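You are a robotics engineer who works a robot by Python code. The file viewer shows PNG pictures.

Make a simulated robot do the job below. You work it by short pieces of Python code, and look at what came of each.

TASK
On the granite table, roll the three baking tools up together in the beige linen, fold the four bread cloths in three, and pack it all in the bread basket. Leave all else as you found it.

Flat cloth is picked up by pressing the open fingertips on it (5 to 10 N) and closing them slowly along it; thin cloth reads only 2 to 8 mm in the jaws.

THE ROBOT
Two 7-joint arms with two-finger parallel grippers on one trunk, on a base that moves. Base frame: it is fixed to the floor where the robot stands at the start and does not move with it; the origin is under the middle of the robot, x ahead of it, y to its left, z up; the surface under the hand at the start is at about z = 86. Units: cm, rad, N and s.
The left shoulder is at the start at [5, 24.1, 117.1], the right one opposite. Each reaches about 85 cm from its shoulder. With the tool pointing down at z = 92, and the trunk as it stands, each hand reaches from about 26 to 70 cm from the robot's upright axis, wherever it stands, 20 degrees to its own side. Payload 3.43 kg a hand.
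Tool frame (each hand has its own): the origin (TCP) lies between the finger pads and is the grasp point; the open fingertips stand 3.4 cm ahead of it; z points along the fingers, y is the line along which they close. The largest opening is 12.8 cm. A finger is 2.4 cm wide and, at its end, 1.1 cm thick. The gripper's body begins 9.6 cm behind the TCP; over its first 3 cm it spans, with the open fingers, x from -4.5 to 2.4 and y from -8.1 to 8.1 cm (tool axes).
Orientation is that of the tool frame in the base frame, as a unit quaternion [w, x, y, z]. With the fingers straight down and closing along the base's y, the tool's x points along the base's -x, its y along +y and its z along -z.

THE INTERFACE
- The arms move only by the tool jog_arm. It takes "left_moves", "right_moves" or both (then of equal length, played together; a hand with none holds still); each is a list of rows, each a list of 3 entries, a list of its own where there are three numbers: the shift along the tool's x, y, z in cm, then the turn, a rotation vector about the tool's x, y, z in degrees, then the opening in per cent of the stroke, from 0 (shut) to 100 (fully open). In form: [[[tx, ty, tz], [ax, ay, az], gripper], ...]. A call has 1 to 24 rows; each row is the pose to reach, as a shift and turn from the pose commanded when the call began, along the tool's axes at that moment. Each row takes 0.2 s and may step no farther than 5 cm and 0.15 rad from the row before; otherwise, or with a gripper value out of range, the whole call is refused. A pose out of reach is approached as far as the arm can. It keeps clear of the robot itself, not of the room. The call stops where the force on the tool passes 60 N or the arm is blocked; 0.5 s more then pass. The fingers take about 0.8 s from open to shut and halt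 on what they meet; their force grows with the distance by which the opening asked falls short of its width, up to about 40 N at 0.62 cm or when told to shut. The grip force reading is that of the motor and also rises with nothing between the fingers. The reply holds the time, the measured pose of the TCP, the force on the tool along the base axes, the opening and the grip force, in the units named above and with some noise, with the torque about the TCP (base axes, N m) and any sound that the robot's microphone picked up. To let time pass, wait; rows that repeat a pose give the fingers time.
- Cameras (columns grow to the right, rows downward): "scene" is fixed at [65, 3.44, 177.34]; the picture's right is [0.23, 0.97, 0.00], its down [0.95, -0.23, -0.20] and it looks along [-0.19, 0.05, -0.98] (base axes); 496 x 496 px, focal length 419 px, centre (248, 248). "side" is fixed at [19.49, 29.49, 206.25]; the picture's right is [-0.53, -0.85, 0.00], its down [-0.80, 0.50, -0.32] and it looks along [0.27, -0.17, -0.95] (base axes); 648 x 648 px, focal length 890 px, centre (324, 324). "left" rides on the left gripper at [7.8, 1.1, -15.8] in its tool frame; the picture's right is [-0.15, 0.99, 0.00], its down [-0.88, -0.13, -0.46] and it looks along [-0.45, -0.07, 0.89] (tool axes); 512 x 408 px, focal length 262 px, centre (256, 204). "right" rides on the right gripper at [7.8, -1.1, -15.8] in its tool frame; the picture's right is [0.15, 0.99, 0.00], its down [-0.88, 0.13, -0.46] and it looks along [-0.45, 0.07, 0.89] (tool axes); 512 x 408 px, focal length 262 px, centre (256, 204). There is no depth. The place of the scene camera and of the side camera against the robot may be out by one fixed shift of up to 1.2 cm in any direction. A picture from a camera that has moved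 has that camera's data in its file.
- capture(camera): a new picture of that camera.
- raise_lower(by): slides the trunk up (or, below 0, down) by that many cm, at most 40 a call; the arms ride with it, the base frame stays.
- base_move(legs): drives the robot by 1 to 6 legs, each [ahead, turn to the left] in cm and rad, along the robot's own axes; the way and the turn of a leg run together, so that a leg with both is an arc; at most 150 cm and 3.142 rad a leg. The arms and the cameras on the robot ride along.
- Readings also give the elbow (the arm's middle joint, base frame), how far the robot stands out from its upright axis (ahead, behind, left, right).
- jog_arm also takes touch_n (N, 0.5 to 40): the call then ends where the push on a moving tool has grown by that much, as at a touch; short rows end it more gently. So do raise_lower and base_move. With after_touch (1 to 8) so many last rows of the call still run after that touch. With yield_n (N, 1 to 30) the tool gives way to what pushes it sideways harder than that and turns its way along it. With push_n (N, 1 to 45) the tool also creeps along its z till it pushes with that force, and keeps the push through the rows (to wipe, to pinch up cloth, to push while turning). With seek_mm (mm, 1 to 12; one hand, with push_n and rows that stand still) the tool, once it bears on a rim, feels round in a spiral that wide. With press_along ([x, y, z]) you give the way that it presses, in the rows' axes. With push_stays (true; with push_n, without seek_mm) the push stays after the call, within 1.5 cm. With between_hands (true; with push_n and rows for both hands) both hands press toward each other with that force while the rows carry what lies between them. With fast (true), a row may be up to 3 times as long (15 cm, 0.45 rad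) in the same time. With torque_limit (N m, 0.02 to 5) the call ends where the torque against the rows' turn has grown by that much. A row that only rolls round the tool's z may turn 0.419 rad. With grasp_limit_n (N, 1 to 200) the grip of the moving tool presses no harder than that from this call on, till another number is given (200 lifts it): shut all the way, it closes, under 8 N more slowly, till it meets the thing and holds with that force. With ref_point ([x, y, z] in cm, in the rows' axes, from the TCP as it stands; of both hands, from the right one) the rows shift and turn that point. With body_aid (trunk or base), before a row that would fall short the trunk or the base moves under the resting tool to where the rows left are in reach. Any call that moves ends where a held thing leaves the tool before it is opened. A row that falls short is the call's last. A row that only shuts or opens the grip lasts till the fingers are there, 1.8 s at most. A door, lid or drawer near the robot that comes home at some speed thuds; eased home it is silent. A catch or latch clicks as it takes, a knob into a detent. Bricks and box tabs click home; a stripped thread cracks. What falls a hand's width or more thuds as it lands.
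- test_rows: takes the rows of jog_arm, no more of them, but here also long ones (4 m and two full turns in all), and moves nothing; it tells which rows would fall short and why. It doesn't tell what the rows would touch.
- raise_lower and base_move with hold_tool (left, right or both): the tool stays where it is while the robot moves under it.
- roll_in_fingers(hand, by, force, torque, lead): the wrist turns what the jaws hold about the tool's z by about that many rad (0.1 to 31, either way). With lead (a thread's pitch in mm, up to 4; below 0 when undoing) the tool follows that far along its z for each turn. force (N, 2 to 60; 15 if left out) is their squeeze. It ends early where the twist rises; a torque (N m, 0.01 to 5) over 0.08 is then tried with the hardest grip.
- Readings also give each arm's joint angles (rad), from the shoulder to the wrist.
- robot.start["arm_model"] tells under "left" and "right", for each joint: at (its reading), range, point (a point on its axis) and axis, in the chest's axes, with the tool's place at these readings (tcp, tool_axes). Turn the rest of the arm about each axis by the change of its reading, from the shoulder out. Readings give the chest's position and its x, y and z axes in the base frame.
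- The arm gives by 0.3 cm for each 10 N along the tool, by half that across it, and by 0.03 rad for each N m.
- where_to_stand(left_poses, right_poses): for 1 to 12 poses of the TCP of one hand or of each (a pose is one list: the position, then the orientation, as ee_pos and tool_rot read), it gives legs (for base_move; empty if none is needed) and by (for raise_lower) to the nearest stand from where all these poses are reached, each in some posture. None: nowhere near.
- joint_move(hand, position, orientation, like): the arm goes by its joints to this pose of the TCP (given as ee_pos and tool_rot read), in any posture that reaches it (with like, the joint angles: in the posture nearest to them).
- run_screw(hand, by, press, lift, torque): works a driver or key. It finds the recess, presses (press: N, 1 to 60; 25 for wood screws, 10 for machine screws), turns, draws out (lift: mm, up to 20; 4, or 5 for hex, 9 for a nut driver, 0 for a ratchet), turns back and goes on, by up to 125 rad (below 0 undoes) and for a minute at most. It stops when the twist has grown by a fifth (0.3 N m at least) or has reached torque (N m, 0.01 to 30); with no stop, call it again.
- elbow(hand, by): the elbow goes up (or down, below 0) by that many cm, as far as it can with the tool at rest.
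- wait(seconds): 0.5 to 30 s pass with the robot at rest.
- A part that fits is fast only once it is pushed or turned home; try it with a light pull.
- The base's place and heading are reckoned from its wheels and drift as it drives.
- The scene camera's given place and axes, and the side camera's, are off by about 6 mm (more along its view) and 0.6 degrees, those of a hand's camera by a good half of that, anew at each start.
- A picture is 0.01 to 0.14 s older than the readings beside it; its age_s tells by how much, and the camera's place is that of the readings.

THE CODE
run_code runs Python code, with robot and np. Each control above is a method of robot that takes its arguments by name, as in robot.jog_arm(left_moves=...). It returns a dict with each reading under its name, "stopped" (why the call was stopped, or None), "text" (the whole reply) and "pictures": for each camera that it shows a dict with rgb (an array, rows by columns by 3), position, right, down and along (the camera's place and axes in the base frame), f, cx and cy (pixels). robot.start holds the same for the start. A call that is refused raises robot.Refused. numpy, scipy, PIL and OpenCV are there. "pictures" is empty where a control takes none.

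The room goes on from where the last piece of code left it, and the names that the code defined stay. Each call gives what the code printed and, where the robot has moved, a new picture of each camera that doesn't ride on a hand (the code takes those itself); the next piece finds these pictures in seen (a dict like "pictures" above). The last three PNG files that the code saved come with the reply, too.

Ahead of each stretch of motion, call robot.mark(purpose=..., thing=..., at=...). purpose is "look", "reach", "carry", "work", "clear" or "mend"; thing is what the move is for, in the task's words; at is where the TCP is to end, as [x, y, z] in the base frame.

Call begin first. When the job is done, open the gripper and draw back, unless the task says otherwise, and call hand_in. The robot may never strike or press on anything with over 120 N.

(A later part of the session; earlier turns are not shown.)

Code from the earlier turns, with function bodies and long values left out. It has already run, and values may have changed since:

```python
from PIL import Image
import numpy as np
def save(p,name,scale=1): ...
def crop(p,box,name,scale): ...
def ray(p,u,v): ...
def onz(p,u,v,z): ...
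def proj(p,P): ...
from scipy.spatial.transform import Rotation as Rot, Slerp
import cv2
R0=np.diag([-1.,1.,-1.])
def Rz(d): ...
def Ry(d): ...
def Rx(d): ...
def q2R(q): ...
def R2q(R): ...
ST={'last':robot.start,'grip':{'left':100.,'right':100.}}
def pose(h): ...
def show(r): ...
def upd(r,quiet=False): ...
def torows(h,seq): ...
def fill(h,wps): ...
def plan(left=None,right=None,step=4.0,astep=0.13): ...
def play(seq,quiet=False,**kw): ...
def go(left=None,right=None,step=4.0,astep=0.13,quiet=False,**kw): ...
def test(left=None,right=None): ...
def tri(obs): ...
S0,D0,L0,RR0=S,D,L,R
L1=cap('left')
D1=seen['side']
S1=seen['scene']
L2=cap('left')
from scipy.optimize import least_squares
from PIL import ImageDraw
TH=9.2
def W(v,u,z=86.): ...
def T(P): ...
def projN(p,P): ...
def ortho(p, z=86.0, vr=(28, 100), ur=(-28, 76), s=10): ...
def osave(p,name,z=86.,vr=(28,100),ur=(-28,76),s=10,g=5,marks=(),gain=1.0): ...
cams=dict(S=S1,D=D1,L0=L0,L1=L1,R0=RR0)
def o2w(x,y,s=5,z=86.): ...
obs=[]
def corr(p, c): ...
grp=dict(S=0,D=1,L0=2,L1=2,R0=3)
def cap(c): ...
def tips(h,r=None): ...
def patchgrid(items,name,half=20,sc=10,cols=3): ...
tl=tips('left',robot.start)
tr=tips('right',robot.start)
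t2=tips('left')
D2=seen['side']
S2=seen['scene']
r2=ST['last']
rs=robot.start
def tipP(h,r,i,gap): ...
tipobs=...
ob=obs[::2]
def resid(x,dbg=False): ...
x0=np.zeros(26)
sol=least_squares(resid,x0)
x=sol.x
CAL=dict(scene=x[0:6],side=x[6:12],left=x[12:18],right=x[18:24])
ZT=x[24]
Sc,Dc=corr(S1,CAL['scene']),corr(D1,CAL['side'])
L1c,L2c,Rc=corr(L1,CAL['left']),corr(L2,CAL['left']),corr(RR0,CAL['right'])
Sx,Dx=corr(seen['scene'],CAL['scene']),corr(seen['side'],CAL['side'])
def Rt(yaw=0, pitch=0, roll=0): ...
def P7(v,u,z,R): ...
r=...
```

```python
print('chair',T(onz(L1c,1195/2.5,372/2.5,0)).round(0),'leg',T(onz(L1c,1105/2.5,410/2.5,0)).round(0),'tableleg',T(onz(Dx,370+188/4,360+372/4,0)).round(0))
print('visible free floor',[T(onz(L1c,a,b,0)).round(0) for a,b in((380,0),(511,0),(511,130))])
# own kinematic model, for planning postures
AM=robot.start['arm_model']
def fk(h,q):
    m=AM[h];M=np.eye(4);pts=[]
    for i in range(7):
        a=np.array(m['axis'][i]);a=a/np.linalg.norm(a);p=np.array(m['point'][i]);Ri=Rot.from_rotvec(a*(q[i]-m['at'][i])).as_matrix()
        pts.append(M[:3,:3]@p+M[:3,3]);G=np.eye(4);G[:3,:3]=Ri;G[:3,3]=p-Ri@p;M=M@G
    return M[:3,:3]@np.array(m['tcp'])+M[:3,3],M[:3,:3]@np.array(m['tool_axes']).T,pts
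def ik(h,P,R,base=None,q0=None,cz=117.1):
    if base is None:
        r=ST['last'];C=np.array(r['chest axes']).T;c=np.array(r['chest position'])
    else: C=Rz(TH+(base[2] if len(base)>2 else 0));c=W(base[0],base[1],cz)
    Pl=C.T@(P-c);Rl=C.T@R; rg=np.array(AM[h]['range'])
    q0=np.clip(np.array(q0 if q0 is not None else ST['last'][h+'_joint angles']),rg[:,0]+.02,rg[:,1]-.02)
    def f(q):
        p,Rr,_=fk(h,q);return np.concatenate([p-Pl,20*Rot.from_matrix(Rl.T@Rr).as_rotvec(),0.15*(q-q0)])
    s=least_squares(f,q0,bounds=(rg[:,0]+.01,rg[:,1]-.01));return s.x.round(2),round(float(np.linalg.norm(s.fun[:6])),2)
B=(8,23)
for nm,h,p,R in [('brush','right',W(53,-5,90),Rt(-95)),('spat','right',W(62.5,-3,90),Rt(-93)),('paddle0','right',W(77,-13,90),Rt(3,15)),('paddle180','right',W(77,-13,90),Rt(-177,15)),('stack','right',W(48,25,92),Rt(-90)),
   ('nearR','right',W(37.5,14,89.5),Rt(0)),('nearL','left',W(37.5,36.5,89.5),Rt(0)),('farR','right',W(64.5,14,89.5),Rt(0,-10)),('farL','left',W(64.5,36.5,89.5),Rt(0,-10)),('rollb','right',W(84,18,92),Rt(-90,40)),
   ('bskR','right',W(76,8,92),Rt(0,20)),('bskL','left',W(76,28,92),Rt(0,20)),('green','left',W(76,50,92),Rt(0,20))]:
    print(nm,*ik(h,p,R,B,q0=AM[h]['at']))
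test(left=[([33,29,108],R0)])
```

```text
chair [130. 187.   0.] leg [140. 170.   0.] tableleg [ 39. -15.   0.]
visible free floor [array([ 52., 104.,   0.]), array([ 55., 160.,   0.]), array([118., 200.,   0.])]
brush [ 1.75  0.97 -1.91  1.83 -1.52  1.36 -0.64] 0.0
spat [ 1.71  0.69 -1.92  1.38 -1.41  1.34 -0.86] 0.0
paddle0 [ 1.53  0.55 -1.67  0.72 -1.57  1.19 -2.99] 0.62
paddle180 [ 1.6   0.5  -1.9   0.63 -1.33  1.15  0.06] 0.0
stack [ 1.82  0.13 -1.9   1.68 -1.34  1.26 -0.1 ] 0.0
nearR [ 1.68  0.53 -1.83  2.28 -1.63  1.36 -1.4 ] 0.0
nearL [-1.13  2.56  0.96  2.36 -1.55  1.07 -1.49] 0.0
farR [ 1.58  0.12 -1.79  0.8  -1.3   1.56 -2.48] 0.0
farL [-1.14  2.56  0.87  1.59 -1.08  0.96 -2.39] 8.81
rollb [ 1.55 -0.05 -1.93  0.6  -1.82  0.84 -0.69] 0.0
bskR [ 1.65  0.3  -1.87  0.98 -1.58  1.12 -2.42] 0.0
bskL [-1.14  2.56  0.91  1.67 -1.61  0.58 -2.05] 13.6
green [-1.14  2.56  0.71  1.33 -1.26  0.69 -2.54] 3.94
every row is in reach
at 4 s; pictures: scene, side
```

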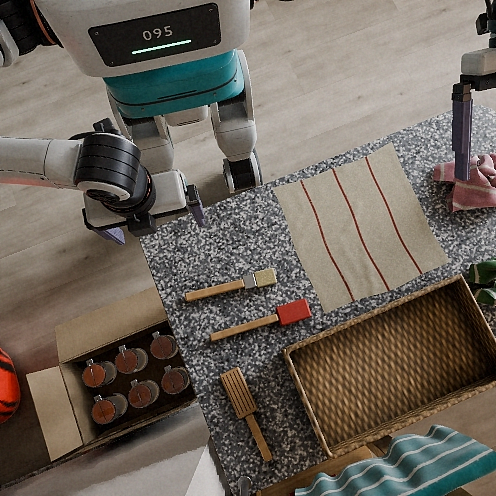

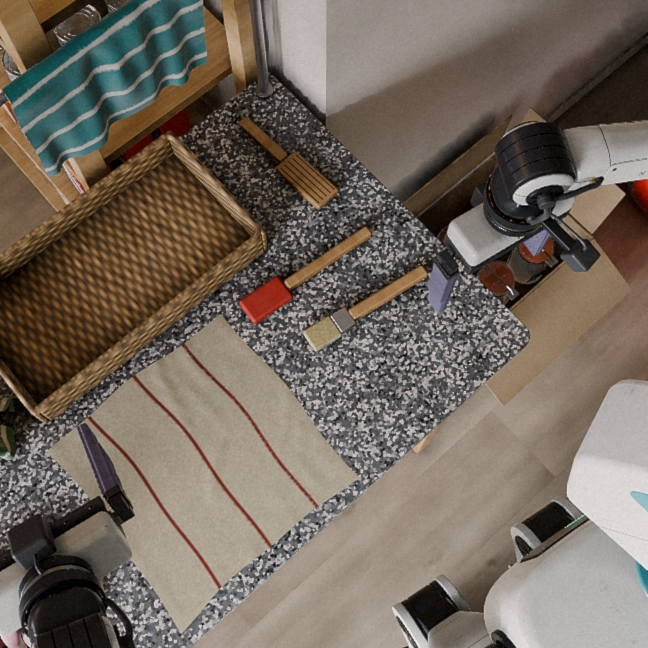

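```python
QN=[1.7,0.6,-1.8,2.0,-1.5,1.4,-1.5]
q,e=ik('left',np.array([37,25,107.]),R0,q0=QN);print(q,e)
robot.mark(purpose='reach',thing='beige linen',at=[37,25,107])
upd(robot.joint_move(hand='left',position=[37,25,107],orientation=R2q(R0),like=[float(a) for a in q]))
tg=W(8.5,23);bx,by,bh=ST['last']['robot x, y, heading']
d=tg[:2]-[bx,by];a=np.arctan2(d[1],d[0])
legs=[[0,float(a-bh)],[float(np.linalg.norm(d)),0],[0,float(np.radians(TH)-a)]];print(legs)
robot.mark(purpose='reach',thing='baking tools',at=[float(c) for c in W(52,16,110.5)])
upd(robot.base_move(legs=legs))
La,Ra=cap('left'),cap('right'); save(La,'left.png',2); save(Ra,'right.png',2)
```

```text
[ 1.97  1.03 -1.57  2.06 -1.22  1.77 -2.08] 0.0
t=7.7 stopped=None base=[0.02, -0.28, -0.004] chest=[0.0, -0.0, 117.08]
 left: p=[36.98, 25.0, 106.98] z=[ 0. -0. -1.] y=[-0.  1. -0.] F=[1.0, -1.5, 0.5] w=12.79 gf=0.1 j=[1.915, 1.035, -1.504, 2.068, -1.239, 1.796, -2.063] el=[21.5, 49.8, 123.1]
 right: p=[43.4, -7.25, 110.53] z=[-0.  0. -1.] y=[-0.  1.  0.] F=[0.1, 0.5, 1.0] w=12.79 gf=0.1 j=[2.018, 0.405, -1.609, 1.606, -1.154, 1.691, -1.925] el=[31.4, -34.5, 129.7]
[[0, 1.384331882593558], [24.791442352354267, 0], [0, -1.2197615914100797]]
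t=16.0 stopped=None base=[5.11, 24.41, 0.157] chest=[5.34, 24.49, 117.08]
 left: p=[38.13, 54.82, 106.98] z=[-0. -0. -1.] y=[-0.16  0.99  0.  ] F=[0.9, -0.8, -0.2] w=12.79 gf=0.0 j=[1.911, 1.03, -1.503, 2.061, -1.237, 1.803, -2.063] el=[19.2, 76.81, 123.1]
 right: p=[49.3, 23.9, 110.55] z=[-0.  0. -1.] y=[-0.15  0.99  0.  ] F=[-0.1, -0.1, 0.2] w=12.79 gf=0.1 j=[2.018, 0.407, -1.607, 1.607, -1.154, 1.693, -1.923] el=[41.7, -4.9, 129.7]
at 16 s; pictures: scene, side, left.png, right.png
```

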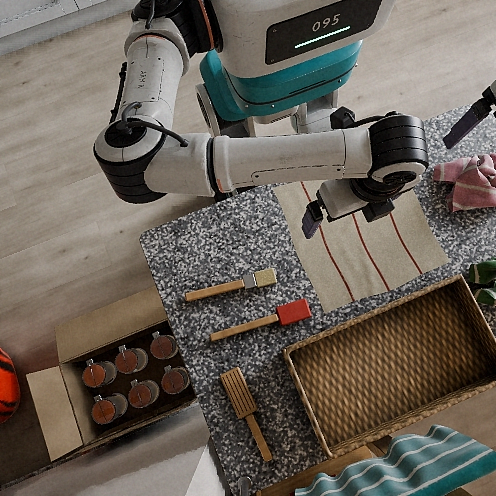

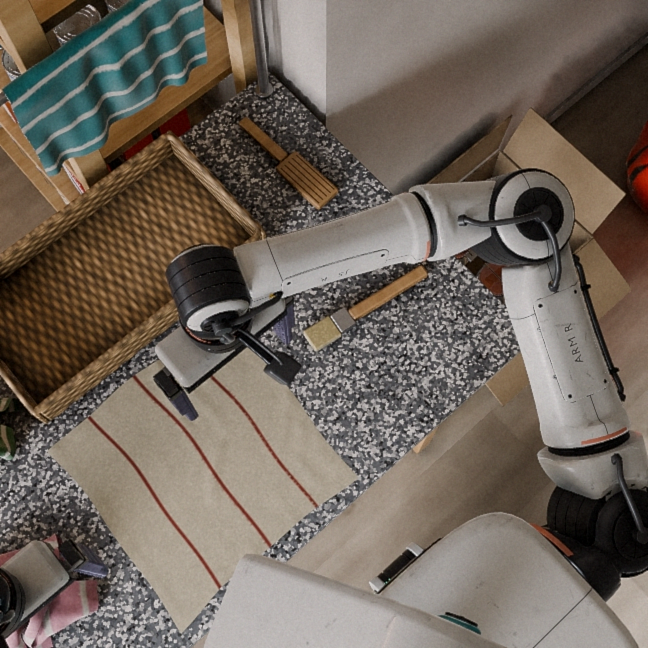

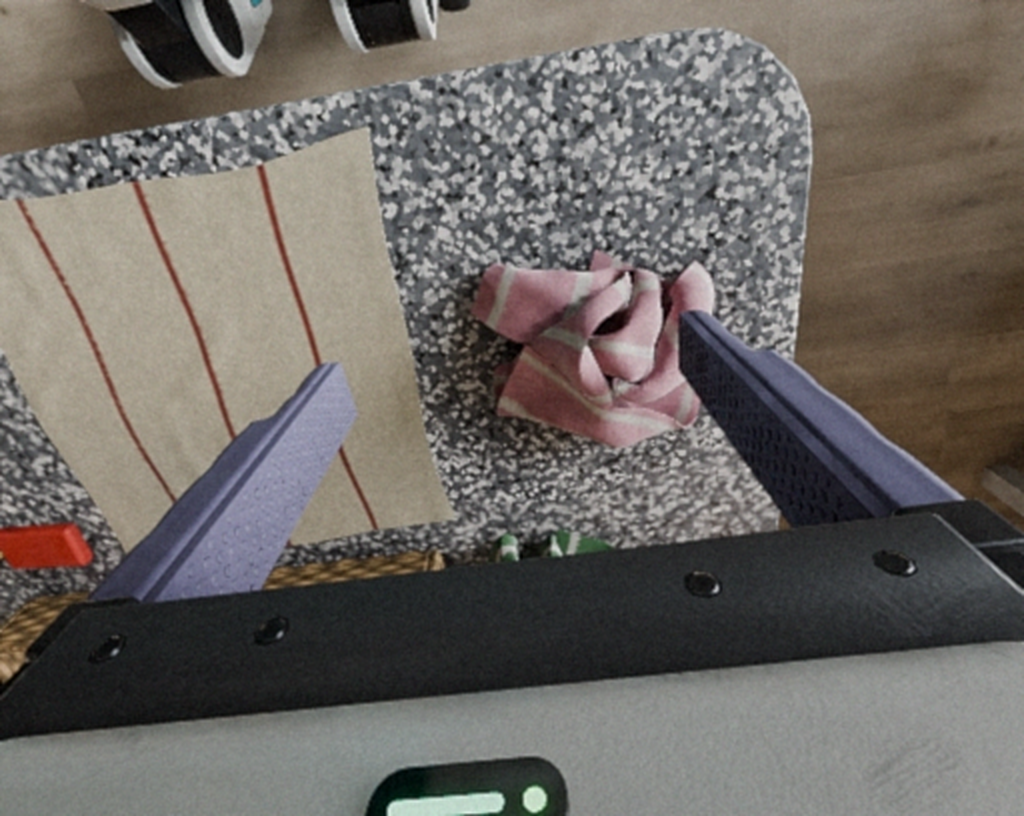

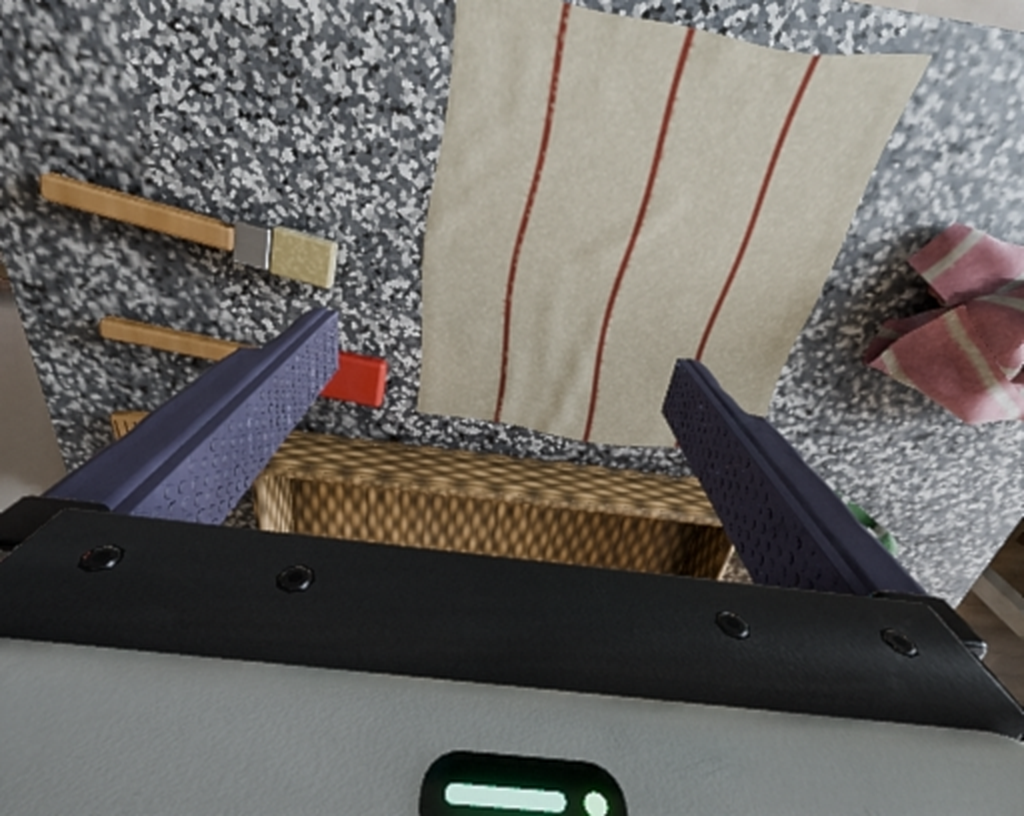

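```python
ODO=np.zeros(3)
def RW(): return Rz(TH+ODO[2])
def W(v,u,z=86.): return RW()@np.array([v,u,z],float)+[ODO[0],ODO[1],0]
def T(P): return RW().T@(np.array(P,float)-[ODO[0],ODO[1],0])
def Rt(yaw=0,pitch=0,roll=0): return RW()@Ry(-pitch)@Rx(roll)@Rz(yaw)@R0
def ortho(p,z=86.,vr=(28,100),ur=(-28,76),s=10):
    vs=vr[1]-(np.arange(int((vr[1]-vr[0])*s))+.5)/s; us=ur[1]-(np.arange(int((ur[1]-ur[0])*s))+.5)/s
    V,U=np.meshgrid(vs,us,indexing='ij'); P=np.stack([V,U,np.full_like(V,z)],-1)@RW().T+[ODO[0],ODO[1],0]
    uv,a=projN(p,P); uv[a<=0]=-100
    return cv2.remap(np.ascontiguousarray(p['rgb']).astype(np.uint8),(uv[...,0]-.5).astype(np.float32),(uv[...,1]-.5).astype(np.float32),cv2.INTER_CUBIC)
def gray(a): return cv2.GaussianBlur(cv2.cvtColor(a,cv2.COLOR_RGB2GRAY).astype(np.float32),(0,0),.8)
REF=[gray(ortho(p,86.03,s=5)) for p in (Dc,Sc,L1c)]
def fix(p,c):
    p=corr(p,CAL[c])
    if c in('scene','side'):
        p['position']=Rz(ODO[2])@p['position']+[ODO[0],ODO[1],0]
        for k in('right','down','along'): p[k]=Rz(ODO[2])@p[k]
    return p
def cap(c): return fix(robot.capture(camera=c)['pictures'][c],c)
def register(ps,apply=True,m=16):
    A=[];B=[];h=12
    for p in ps:
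        g=gray(ortho(p,86.03,s=5));a0=len(A)
        for y in range(45,325,10):
            for x in range(45,475,10):
                t=g[y-h:y+h+1,x-h:x+h+1]
                if t.min()<=0 or t.std()<15: continue
                if np.mean(np.abs(cv2.Laplacian(t,cv2.CV_32F)))<6: continue
                best=None
                for ref in REF:
                    res=cv2.matchTemplate(ref[y-h-m:y+h+m+1,x-h-m:x+h+m+1],t,cv2.TM_CCOEFF_NORMED)
                    _,mx,_,(ix,iy)=cv2.minMaxLoc(res)
                    if mx>0.75 and 0<ix<2*m and 0<iy<2*m:
                        dx=(res[iy,ix-1]-res[iy,ix+1])/(2*(res[iy,ix-1]-2*mx+res[iy,ix+1])); dy=(res[iy-1,ix]-res[iy+1,ix])/(2*(res[iy-1,ix]-2*mx+res[iy+1,ix]))
                        best=(x+ix-m+dx,y+iy-m+dy);break
                if best: A.append(W(100-(y+.5)/5,76-(x+.5)/5)[:2]);B.append([100-(best[1]+.5)/5,76-(best[0]+.5)/5])
        if len(A)>a0: print('n',len(A)-a0,'median offset (seen-true)',np.median([T([*a,0])[:2]-b for a,b in zip(A[a0:],B[a0:])],0).round(2))
    A=np.array(A);B=np.array(B)
    f=lambda o:((B@Rz(TH+o[2])[:2,:2].T+o[:2])-A).ravel()
    s=least_squares(f,ODO.copy(),loss='cauchy',f_scale=.15);print('odo',s.x.round(2),'res',np.median(np.abs(s.fun)).round(3))
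    if apply: ODO[:]=s.x
register([La,Ra])
register([La,Ra],False)
def show(r):
    s=f"t={r['time_s']} stopped={r['stopped']} chest={T(r.get('chest position')).round(1)}"
    for h in('left','right'):
        Rr=RW().T@q2R(r[h+'_tool_rot'])
        s+=f"\n {h}: vuz={T(r[h+'_ee_pos']).round(2)} tip={(T(r[h+'_ee_pos'])+3.4*Rr[:,2]).round(2)} z={Rr[:,2].round(2)} y={Rr[:,1].round(2)} F={(RW().T@r[h+'_contact_force']).round(1)} w={r[h+'_grip_width']} gf={r[h+'_gripper_force']} j={np.round(r[h+'_joint angles'],2).tolist()} el={T(r[h+'_elbow']).round(0)}"
    known=('time_s','left_','right_','trunk travel','robot x','stands out','chest ')
    ex=[l for l in r['text'].split('\n') if not l.startswith(known)]
    if ex: s+='\n  >> '+' | '.join(ex)
    print(s)
show(ST['last'])
Sa,Da=cap('scene'),cap('side')
osave(Ra,'a.png',87.2,s=30,vr=(45,70),ur=(-20,12),g=2)
osave(Sa,'b.png',87.2,s=25,vr=(45,92),ur=(-20,12),g=2)
crop(Ra,(10,70,210,220),'c.png',6)
```

```text
n 359 median offset (seen-true) [ 0.8  -0.36]
n 472 median offset (seen-true) [ 0.63 -0.34]
odo [ 0.59  0.03 -0.32] res 0.047
n 360 median offset (seen-true) [-0.03 -0.01]
n 467 median offset (seen-true) [0.   0.01]
odo [ 0.6   0.03 -0.31] res 0.04
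t=16.0 stopped=None chest=[  8.5  23.4 117.1]
 left: vuz=[ 45.55  48.33 106.98] tip=[ 45.53  48.33 103.58] z=[-0.  0. -1.] y=[-0.  1.  0.] F=[ 0.8 -0.9 -0.2] w=12.79 gf=0.0 j=[1.91, 1.03, -1.5, 2.06, -1.24, 1.8, -2.06] el=[ 30.  73. 123.]
 right: vuz=[ 51.81  16.06 110.55] tip=[ 51.81  16.07 107.15] z=[ 0.  0. -1.] y=[0. 1. 0.] F=[-0.1 -0.1  0.2] w=12.79 gf=0.1 j=[2.02, 0.41, -1.61, 1.61, -1.15, 1.69, -1.92] el=[ 40. -11. 130.]
at 16 s; pictures: a.png, b.png, c.png
```

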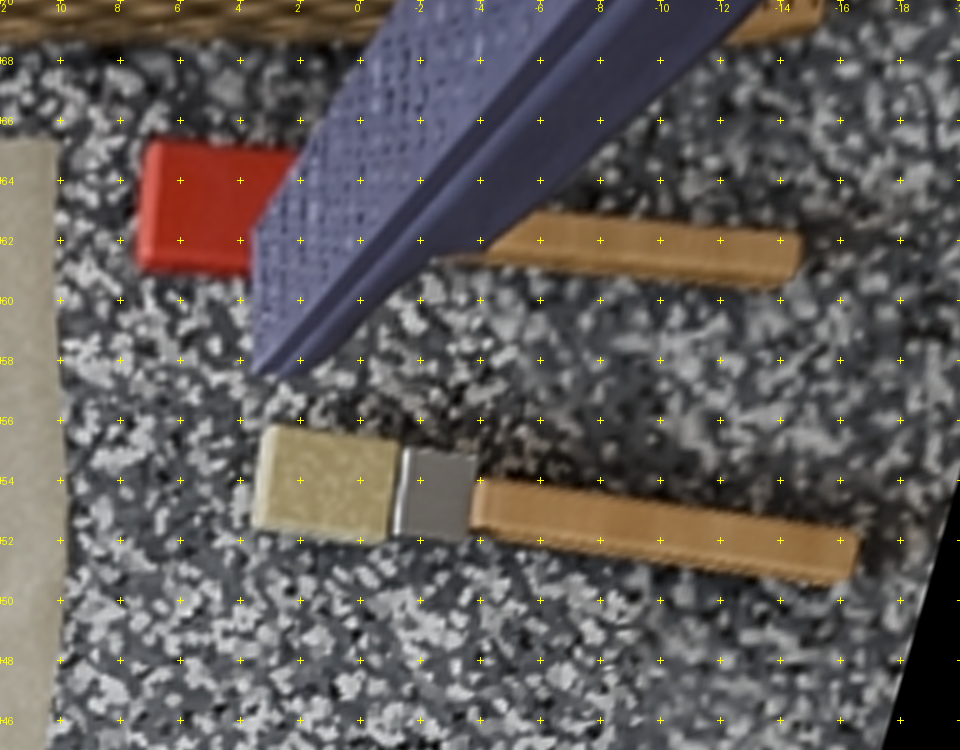

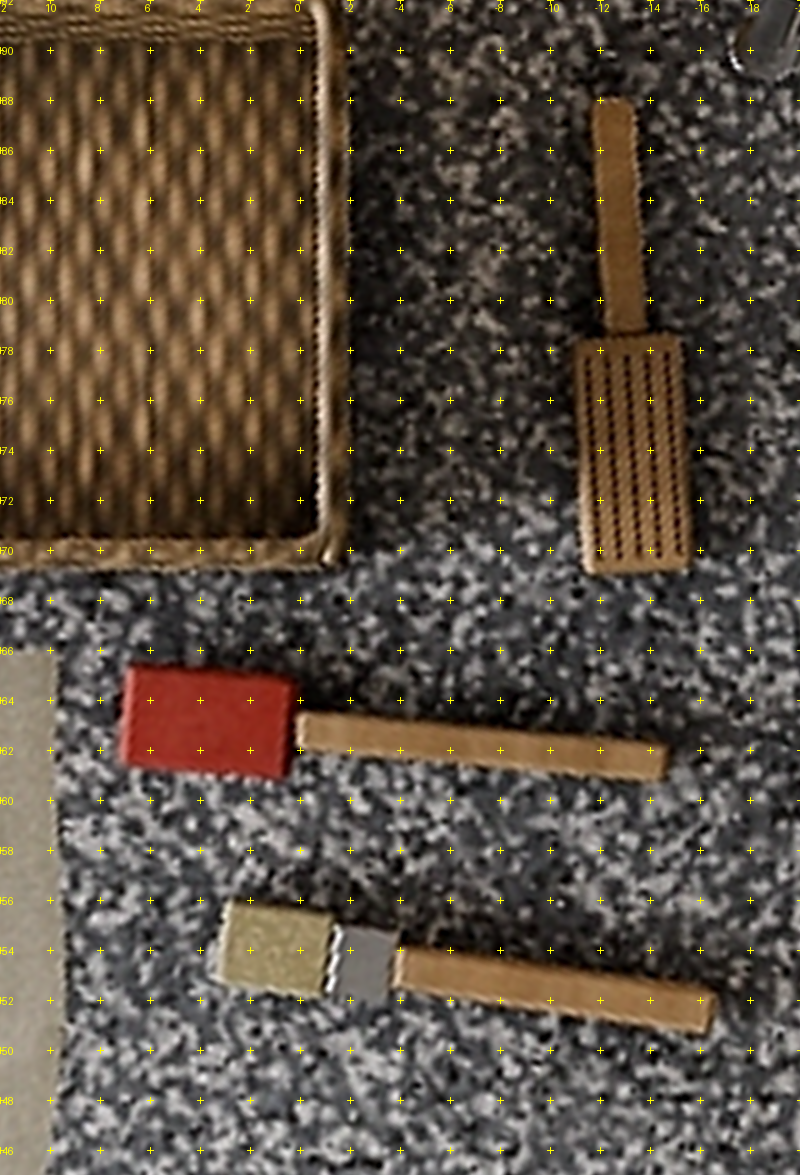

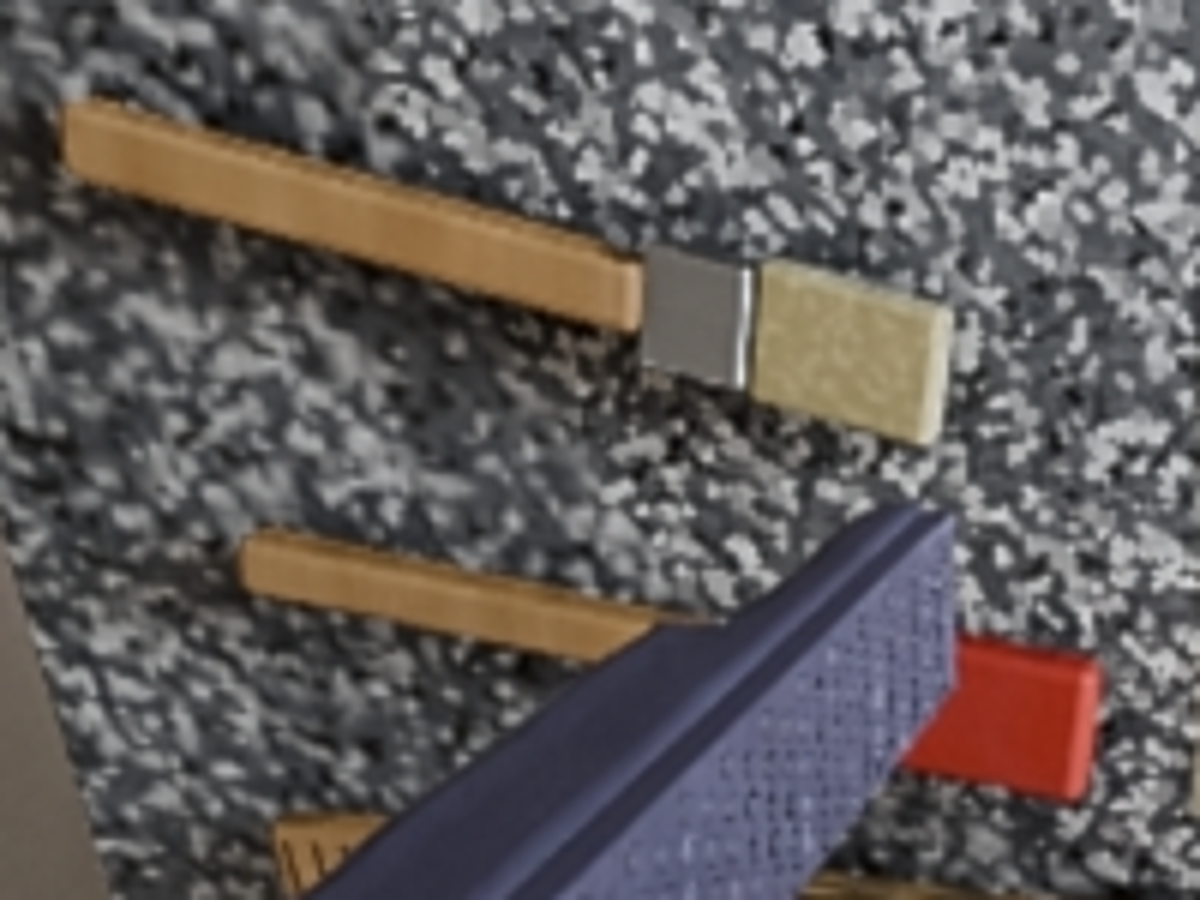

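```python
from scipy.interpolate import PchipInterpolator
def tp(v,u,z,R,g=None): return (W(v,u,z)-3.4*R[:,2],R,g)
def pct(w): return w/12.8*100
def smooth(left=None,right=None,step=4.0,astep=0.135):
    K={h:fill(h,w) for h,w in(('left',left),('right',right)) if w is not None}
    n=len(next(iter(K.values()))); steps=step if isinstance(step,(list,tuple)) else [step]*(n-1)
    ts=[0]
    for i in range(1,n):
        m=.5
        for k in K.values():
            m=max(m,np.linalg.norm(k[i][0]-k[i-1][0])/steps[i-1],Rot.from_matrix(k[i-1][1].T@k[i][1]).magnitude()/astep)
        ts.append(ts[-1]+m)
    ts=np.array(ts); N=int(np.ceil(ts[-1]))
    while True:
        tt=np.linspace(0,ts[-1],N+1); seq={}; ok=True
        for h,k in K.items():
            P=PchipInterpolator(ts,np.array([T(a[0]+3.4*a[1][:,2]) for a in k]))(tt)
            Rs=Slerp(ts,Rot.from_matrix([a[1] for a in k]))(np.clip(tt,0,ts[-1])); G=np.interp(tt,ts,[a[2] for a in k])
            Ms=Rs.as_matrix(); P=np.array([W(*p)-3.4*M[:,2] for p,M in zip(P,Ms)])
            if np.linalg.norm(np.diff(P,axis=0),axis=1).max()>4.85 or (Rs[:-1].inv()*Rs[1:]).magnitude().max()>0.146: ok=False
            seq[h]=[(P[j],Ms[j],G[j]) for j in range(1,N+1)]
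        if ok: return seq
        N+=1
def flow(left=None,right=None,step=4.0,astep=0.135,quiet=False,**kw): return play(smooth(left,right,step,astep),quiet,**kw)
def mark(purpose,thing,w): robot.mark(purpose=purpose,thing=thing,at=[round(float(c),1) for c in w[0]])
# wall corner: vertical edge seen in the side and left pictures
def vline(p,a,b):
    n=np.cross(ray(p,*a),ray(p,*b)); return n,n@p['position']
n1,c1=vline(Dc,(326.5,0),(326.5,120)); n2,c2=vline(L2c,(45/2.5,335/2.5),(22/2.5,800/2.5))
xy=np.linalg.solve([n1[:2],n2[:2]],[c1-n1[2]*100,c2-n2[2]*100]);print('wall corner',(Rz(-TH)@[*xy,100]).round(1))
print('scene wall edge',[(Rz(-TH)@onz(Sc,210,447,z)).round(0) for z in(60,80,100)])
Rp=Rt(-176.8,15)
test(right=[tp(62,-2,102,Rt(-85,7)),tp(73.5,-13.2,96,Rp),tp(76.3,-13.1,86.3,Rp)])
print(ik('right',*tp(76.3,-13.1,86.3,Rp)[:2]), ik('right',*tp(48.5,22.9,87,Rz(86.8)@Rp)[:2]))
```

```text
wall corner [ 80.2 -22.7 100. ]
scene wall edge [array([ 86., -27.,  60.]), array([ 83., -24.,  80.]), array([ 79., -20., 100.])]
every row is in reach
(array([ 1.63,  0.6 , -1.92,  0.83, -1.37,  1.11,  0.15]), 0.0) (array([ 1.62,  0.47, -1.76,  1.9 , -1.55,  1.14, -0.15]), 0.0)
at 16 s; pictures: scene, side
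```

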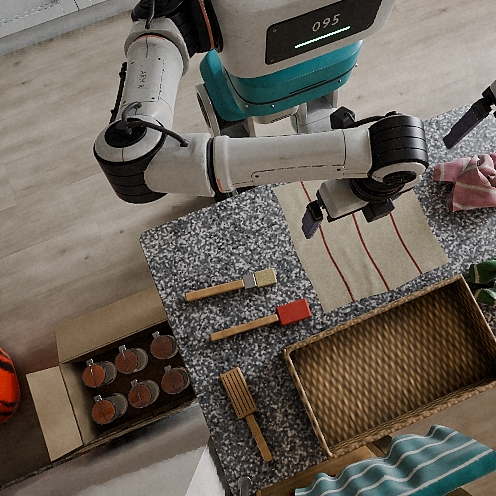

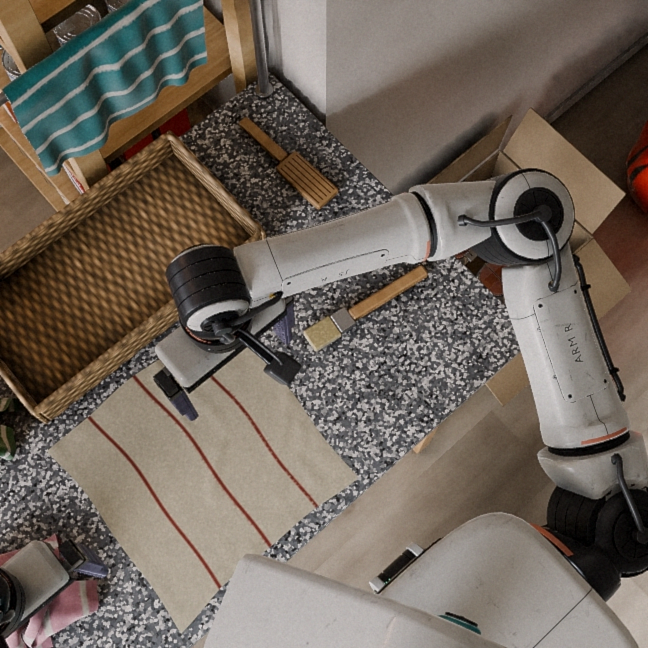

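```python
w=tp(76.3,-13.1,86.6,Rp,pct(7.5)); mark('reach','baking tools (wooden paddle)',w)
flow(right=[tp(61,0,102,Rt(-88,7),80),tp(74.5,-12.6,94,Rt(-170,15),pct(7.5)),tp(76.1,-13.1,88.3,Rp,pct(7.5))],step=4.2,astep=.14)
Ra=cap('right'); save(Ra,'right.png',2)
osave(Ra,'a.png',87.0,s=30,vr=(64,92),ur=(-24,-2),g=2)
```

```text
t=21.1 stopped=None chest=[  8.5  23.4 117.2]
 left: vuz=[ 45.56  48.31 106.98] tip=[ 45.55  48.31 103.58] z=[-0.  0. -1.] y=[0. 1. 0.] F=[ 1.2 -0.3 -0.2] w=12.79 gf=0.1 j=[1.91, 1.03, -1.5, 2.06, -1.24, 1.8, -2.06] el=[ 30.  73. 123.]
 right: vuz=[ 75.24 -13.1   91.55] tip=[ 76.1  -13.1   88.26] z=[ 0.25 -0.   -0.97] y=[ 0.05 -1.    0.01] F=[ 1.3 -0.4  1.1] w=7.51 gf=0.0 j=[1.67, 0.61, -1.94, 0.84, -1.35, 1.14, 0.16] el=[ 40. -17. 119.]
  >> right joints allow a turn about the tool's z of: [2.793, -3.142]
at 21 s; pictures: scene, side, right.png, a.png
```

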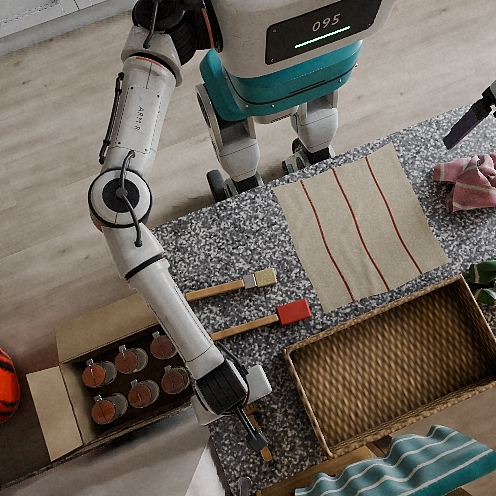

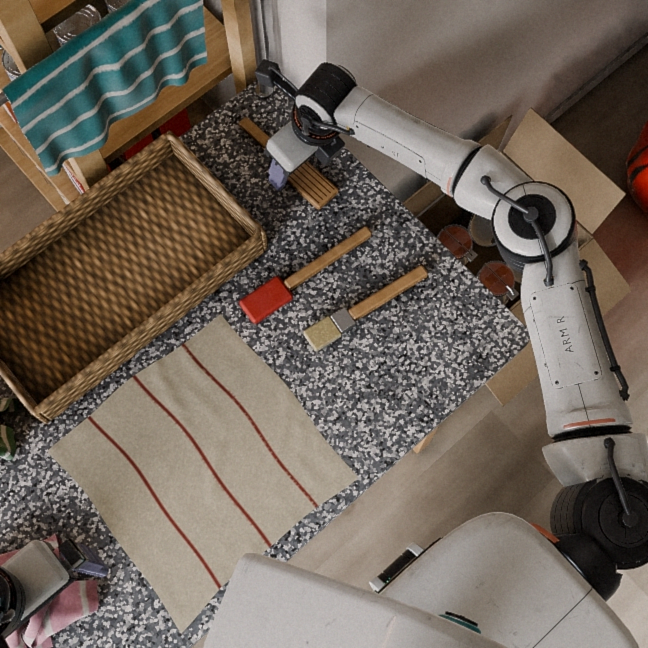

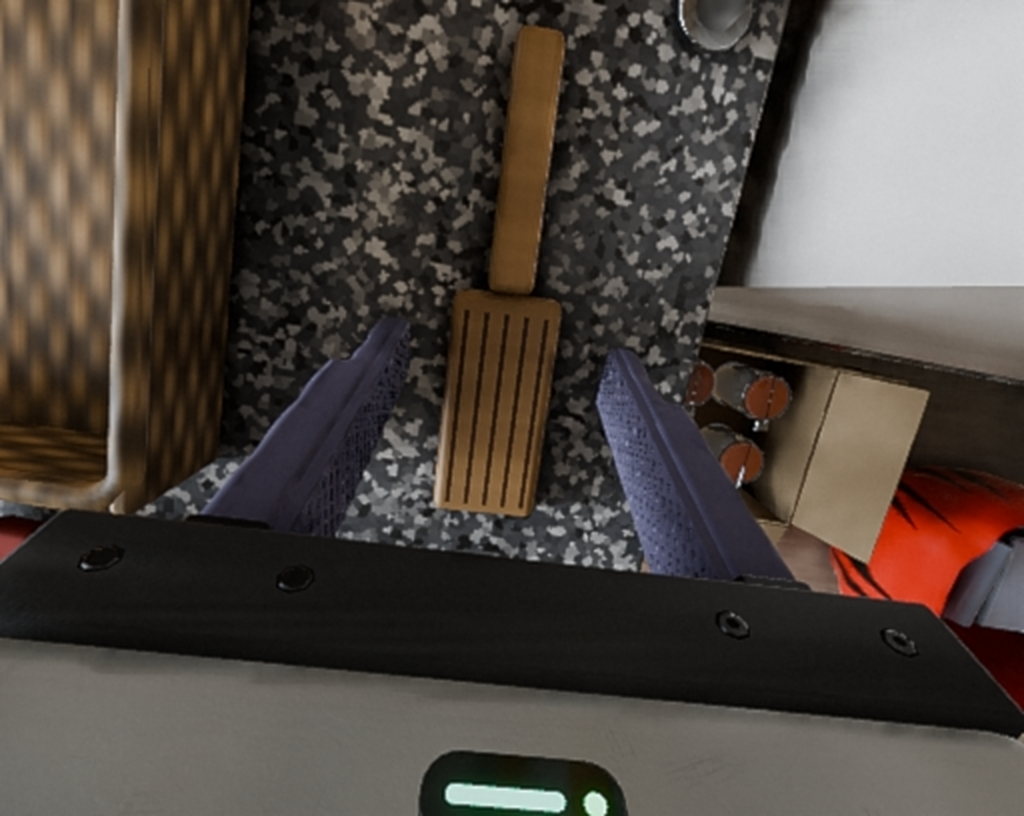

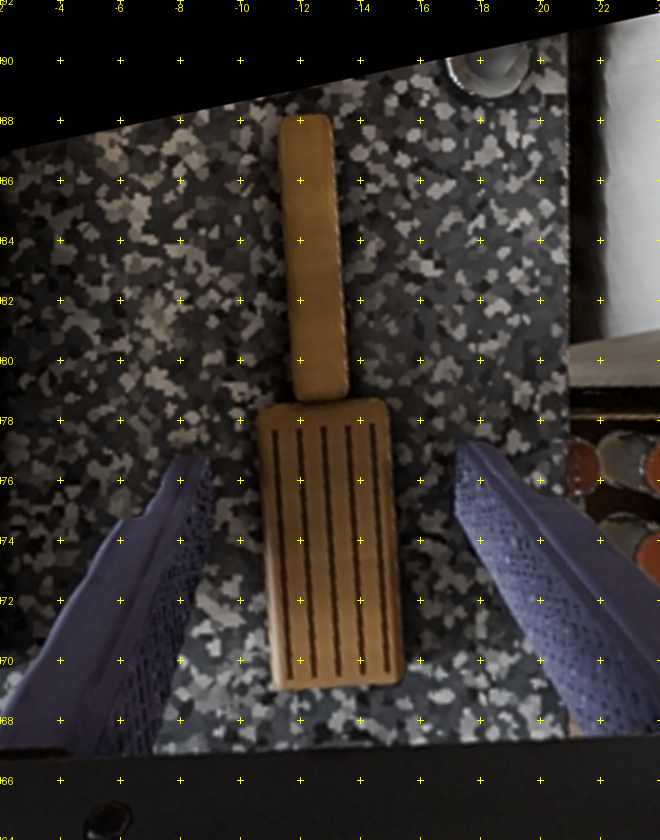

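```python
def tipT(h):
    p,R=pose(h); return T(p+3.4*R[:,2])
g=pct(7.5)
seq={'right':[tp(76.3,-12.9,z,Rp,g) for z in (87.4,86.9,86.6,86.3,86.0,85.7)]}
r=play(seq,touch_n=5)
t=tipT('right')
r=play({'right':[tp(76.3,-12.9,t[2]+.3,Rp,g),tp(76.3,-12.9,t[2]+.3,Rp,0)]},grasp_limit_n=20)
```

```text
t=23.1 stopped=stopped in row 6 (right hand): the force on the tool changed by as much as was asked; the commanded pose now lies on the row's line, as far along as the tool got chest=[  8.5  23.4 117.2]
 left: vuz=[ 45.54  48.3  106.99] tip=[ 45.53  48.3  103.59] z=[-0.  0. -1.] y=[0. 1. 0.] F=[1.6 0.4 0.5] w=12.79 gf=0.2 j=[1.91, 1.03, -1.5, 2.06, -1.24, 1.8, -2.06] el=[ 30.  73. 123.]
 right: vuz=[ 75.37 -12.94  89.67] tip=[ 76.28 -12.93  86.39] z=[ 0.27  0.   -0.96] y=[ 0.06 -1.    0.01] F=[ 0.1 -0.6  2.4] w=7.48 gf=0.1 j=[1.63, 0.61, -1.94, 0.85, -1.36, 1.1, 0.16] el=[ 40. -17. 118.]
  >> right joints allow a turn about the tool's z of: [2.793, -3.142] | stopped in row 6 (right hand): the force on the tool changed by as much as was asked; the commanded pose now lies on the row's line, as far along as the tool got
t=25.3 stopped=None chest=[  8.5  23.4 117.2]
 left: vuz=[ 45.57  48.29 106.98] tip=[ 45.56  48.29 103.58] z=[-0.  0. -1.] y=[0. 1. 0.] F=[1.5 0.3 0.4] w=12.79 gf=0.1 j=[1.91, 1.03, -1.5, 2.06, -1.24, 1.8, -2.06] el=[ 30.  73. 123.]
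 right: vuz=[ 75.43 -12.87  89.89] tip=[ 76.3  -12.88  86.6 ] z=[ 0.25 -0.   -0.97] y=[ 0.05 -1.    0.02] F=[ 1.3  0.1 -0.1] w=4.32 gf=19.7 j=[1.64, 0.59, -1.94, 0.83, -1.36, 1.12, 0.16] el=[ 40. -17. 118.]
  >> right joints allow a turn about the tool's z of: [2.793, -3.142]
at 25 s; pictures: scene, side
```

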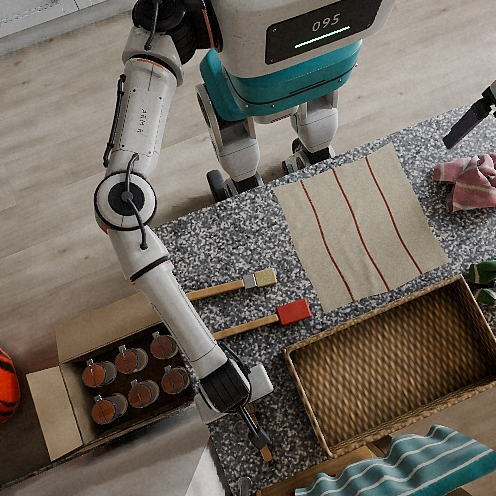

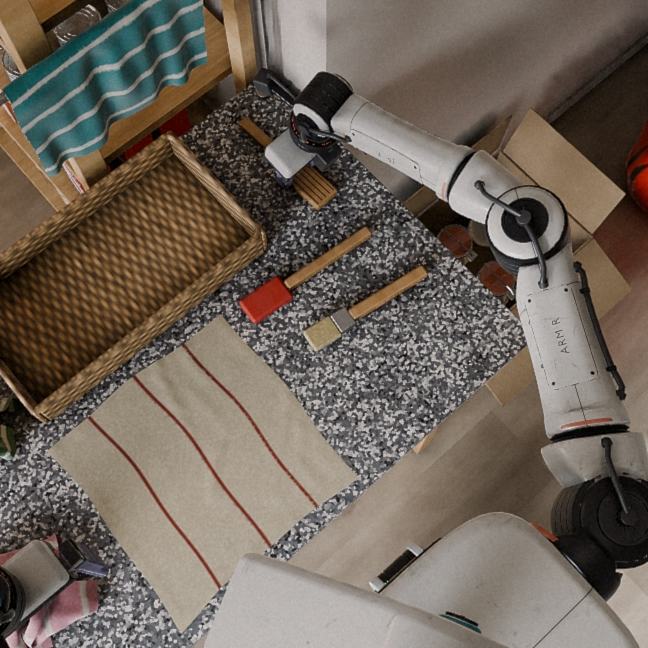

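```python
Rq=Rz(86.8)@Rp
w=tp(48.5,22.9,86.95,Rq,0); mark('carry','baking tools (wooden paddle)',w)
flow(right=[tp(74,-12.5,92,Rp),tp(58,0,96,Rz(40)@Rp),tp(49,21,92,Rq),tp(48.5,22.9,87.8,Rq),w],step=[3,4.2,4.2,2.5,1])
Ra=cap('right'); osave(Ra,'a.png',87.2,s=25,vr=(33,68),ur=(6,44),g=2)
```

```text
t=28.9 stopped=None chest=[  8.5  23.4 117.1]
 left: vuz=[ 45.58  48.28 106.99] tip=[ 45.56  48.28 103.59] z=[-0.  0. -1.] y=[0. 1. 0.] F=[ 0.7 -1.1  0.5] w=12.79 gf=0.0 j=[1.91, 1.03, -1.5, 2.06, -1.24, 1.8, -2.06] el=[ 30.  73. 123.]
 right: vuz=[48.39 21.94 90.21] tip=[48.43 22.82 86.93] z=[ 0.01  0.26 -0.97] y=[ 1.   -0.    0.01] F=[ 1.3 -0.3 -0.2] w=4.32 gf=19.1 j=[1.72, 0.45, -1.87, 1.9, -1.48, 1.04, -0.16] el=[ 42. -13. 121.]
  >> right joints allow a turn about the tool's z of: [3.142, -2.793]
at 29 s; pictures: scene, side, a.png
```

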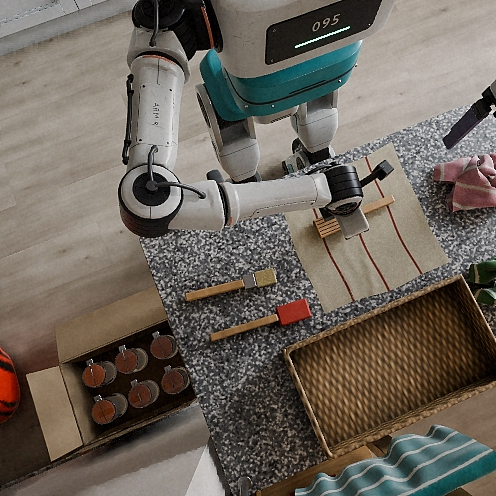

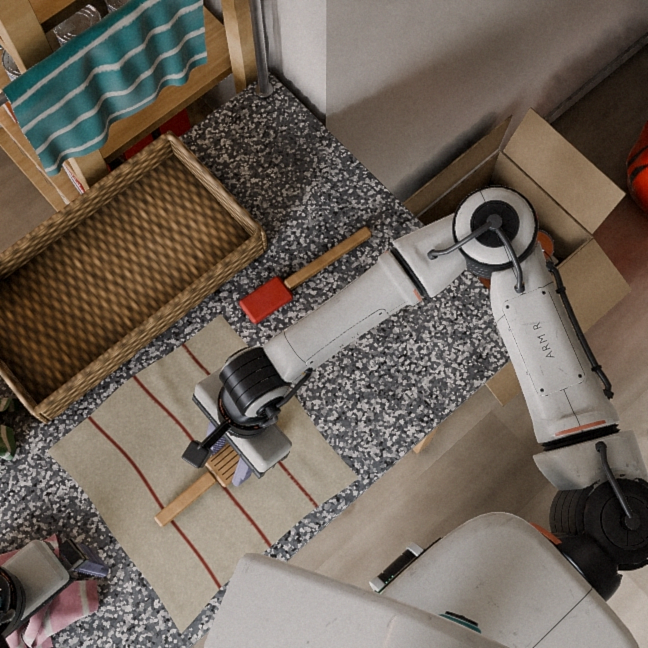

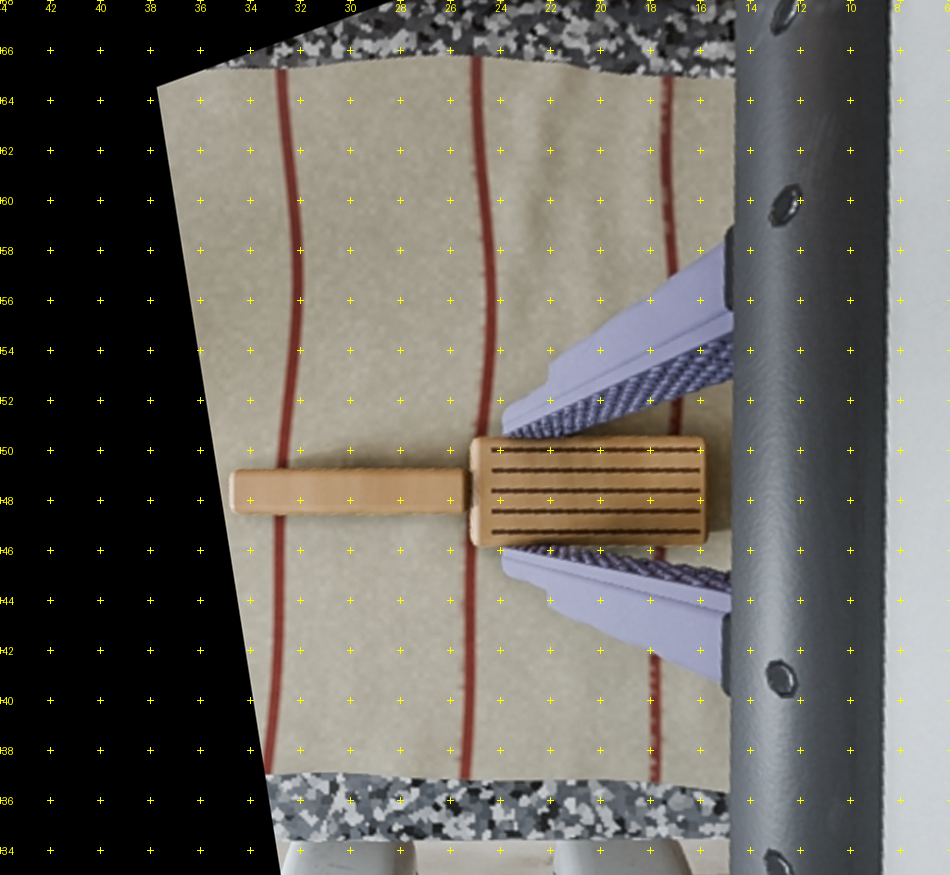

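```python
mark('clear','baking tools (wooden paddle)',tp(48.5,22,91,Rq))
play({'right':[tp(48.5,22.9,86.95,Rq,pct(6))]},quiet=True)
Rs=Rt(-95.1); g=pct(4.2)
w=tp(62.68,-1.5,86.35,Rs,g); mark('reach','baking tools (spatula)',w)
flow(right=[tp(48.6,22,91.5,Rq,pct(6)),tp(57,6,95,Rt(-94,0,4),pct(5)),tp(62.5,-1.3,90.5,Rs,g),tp(62.68,-1.5,87.2,Rs,g),w],step=[3,4.3,4,2.5,1],quiet=True)
play({'right':[tp(62.68,-1.5,86.35,Rs,0)]})
Ra=cap('right'); osave(Ra,'a.png',87.1,s=25,vr=(45,72),ur=(-18,14),g=2)
osave(cap('side'),'b.png',87.3,s=25,vr=(33,68),ur=(6,44),g=2)
```

```text
t=33.5 stopped=None chest=[  8.5  23.4 117.2]
 left: vuz=[ 45.57  48.29 106.98] tip=[ 45.56  48.29 103.58] z=[-0.  0. -1.] y=[0. 1. 0.] F=[ 0.5 -1.2 -0.1] w=12.79 gf=0.0 j=[1.91, 1.03, -1.5, 2.06, -1.24, 1.8, -2.06] el=[ 30.  73. 123.]
 right: vuz=[62.74 -1.53 89.82] tip=[62.75 -1.53 86.42] z=[ 0. -0. -1.] y=[ 1.   -0.09  0.  ] F=[ 0.4 -0.4  0.3] w=2.32 gf=0.0 j=[1.71, 0.66, -1.92, 1.39, -1.41, 1.33, -0.8] el=[ 39. -18. 120.]
  >> right joints allow a turn about the tool's z of: [3.84, -2.094]
at 34 s; pictures: scene, side, a.png, b.png
```

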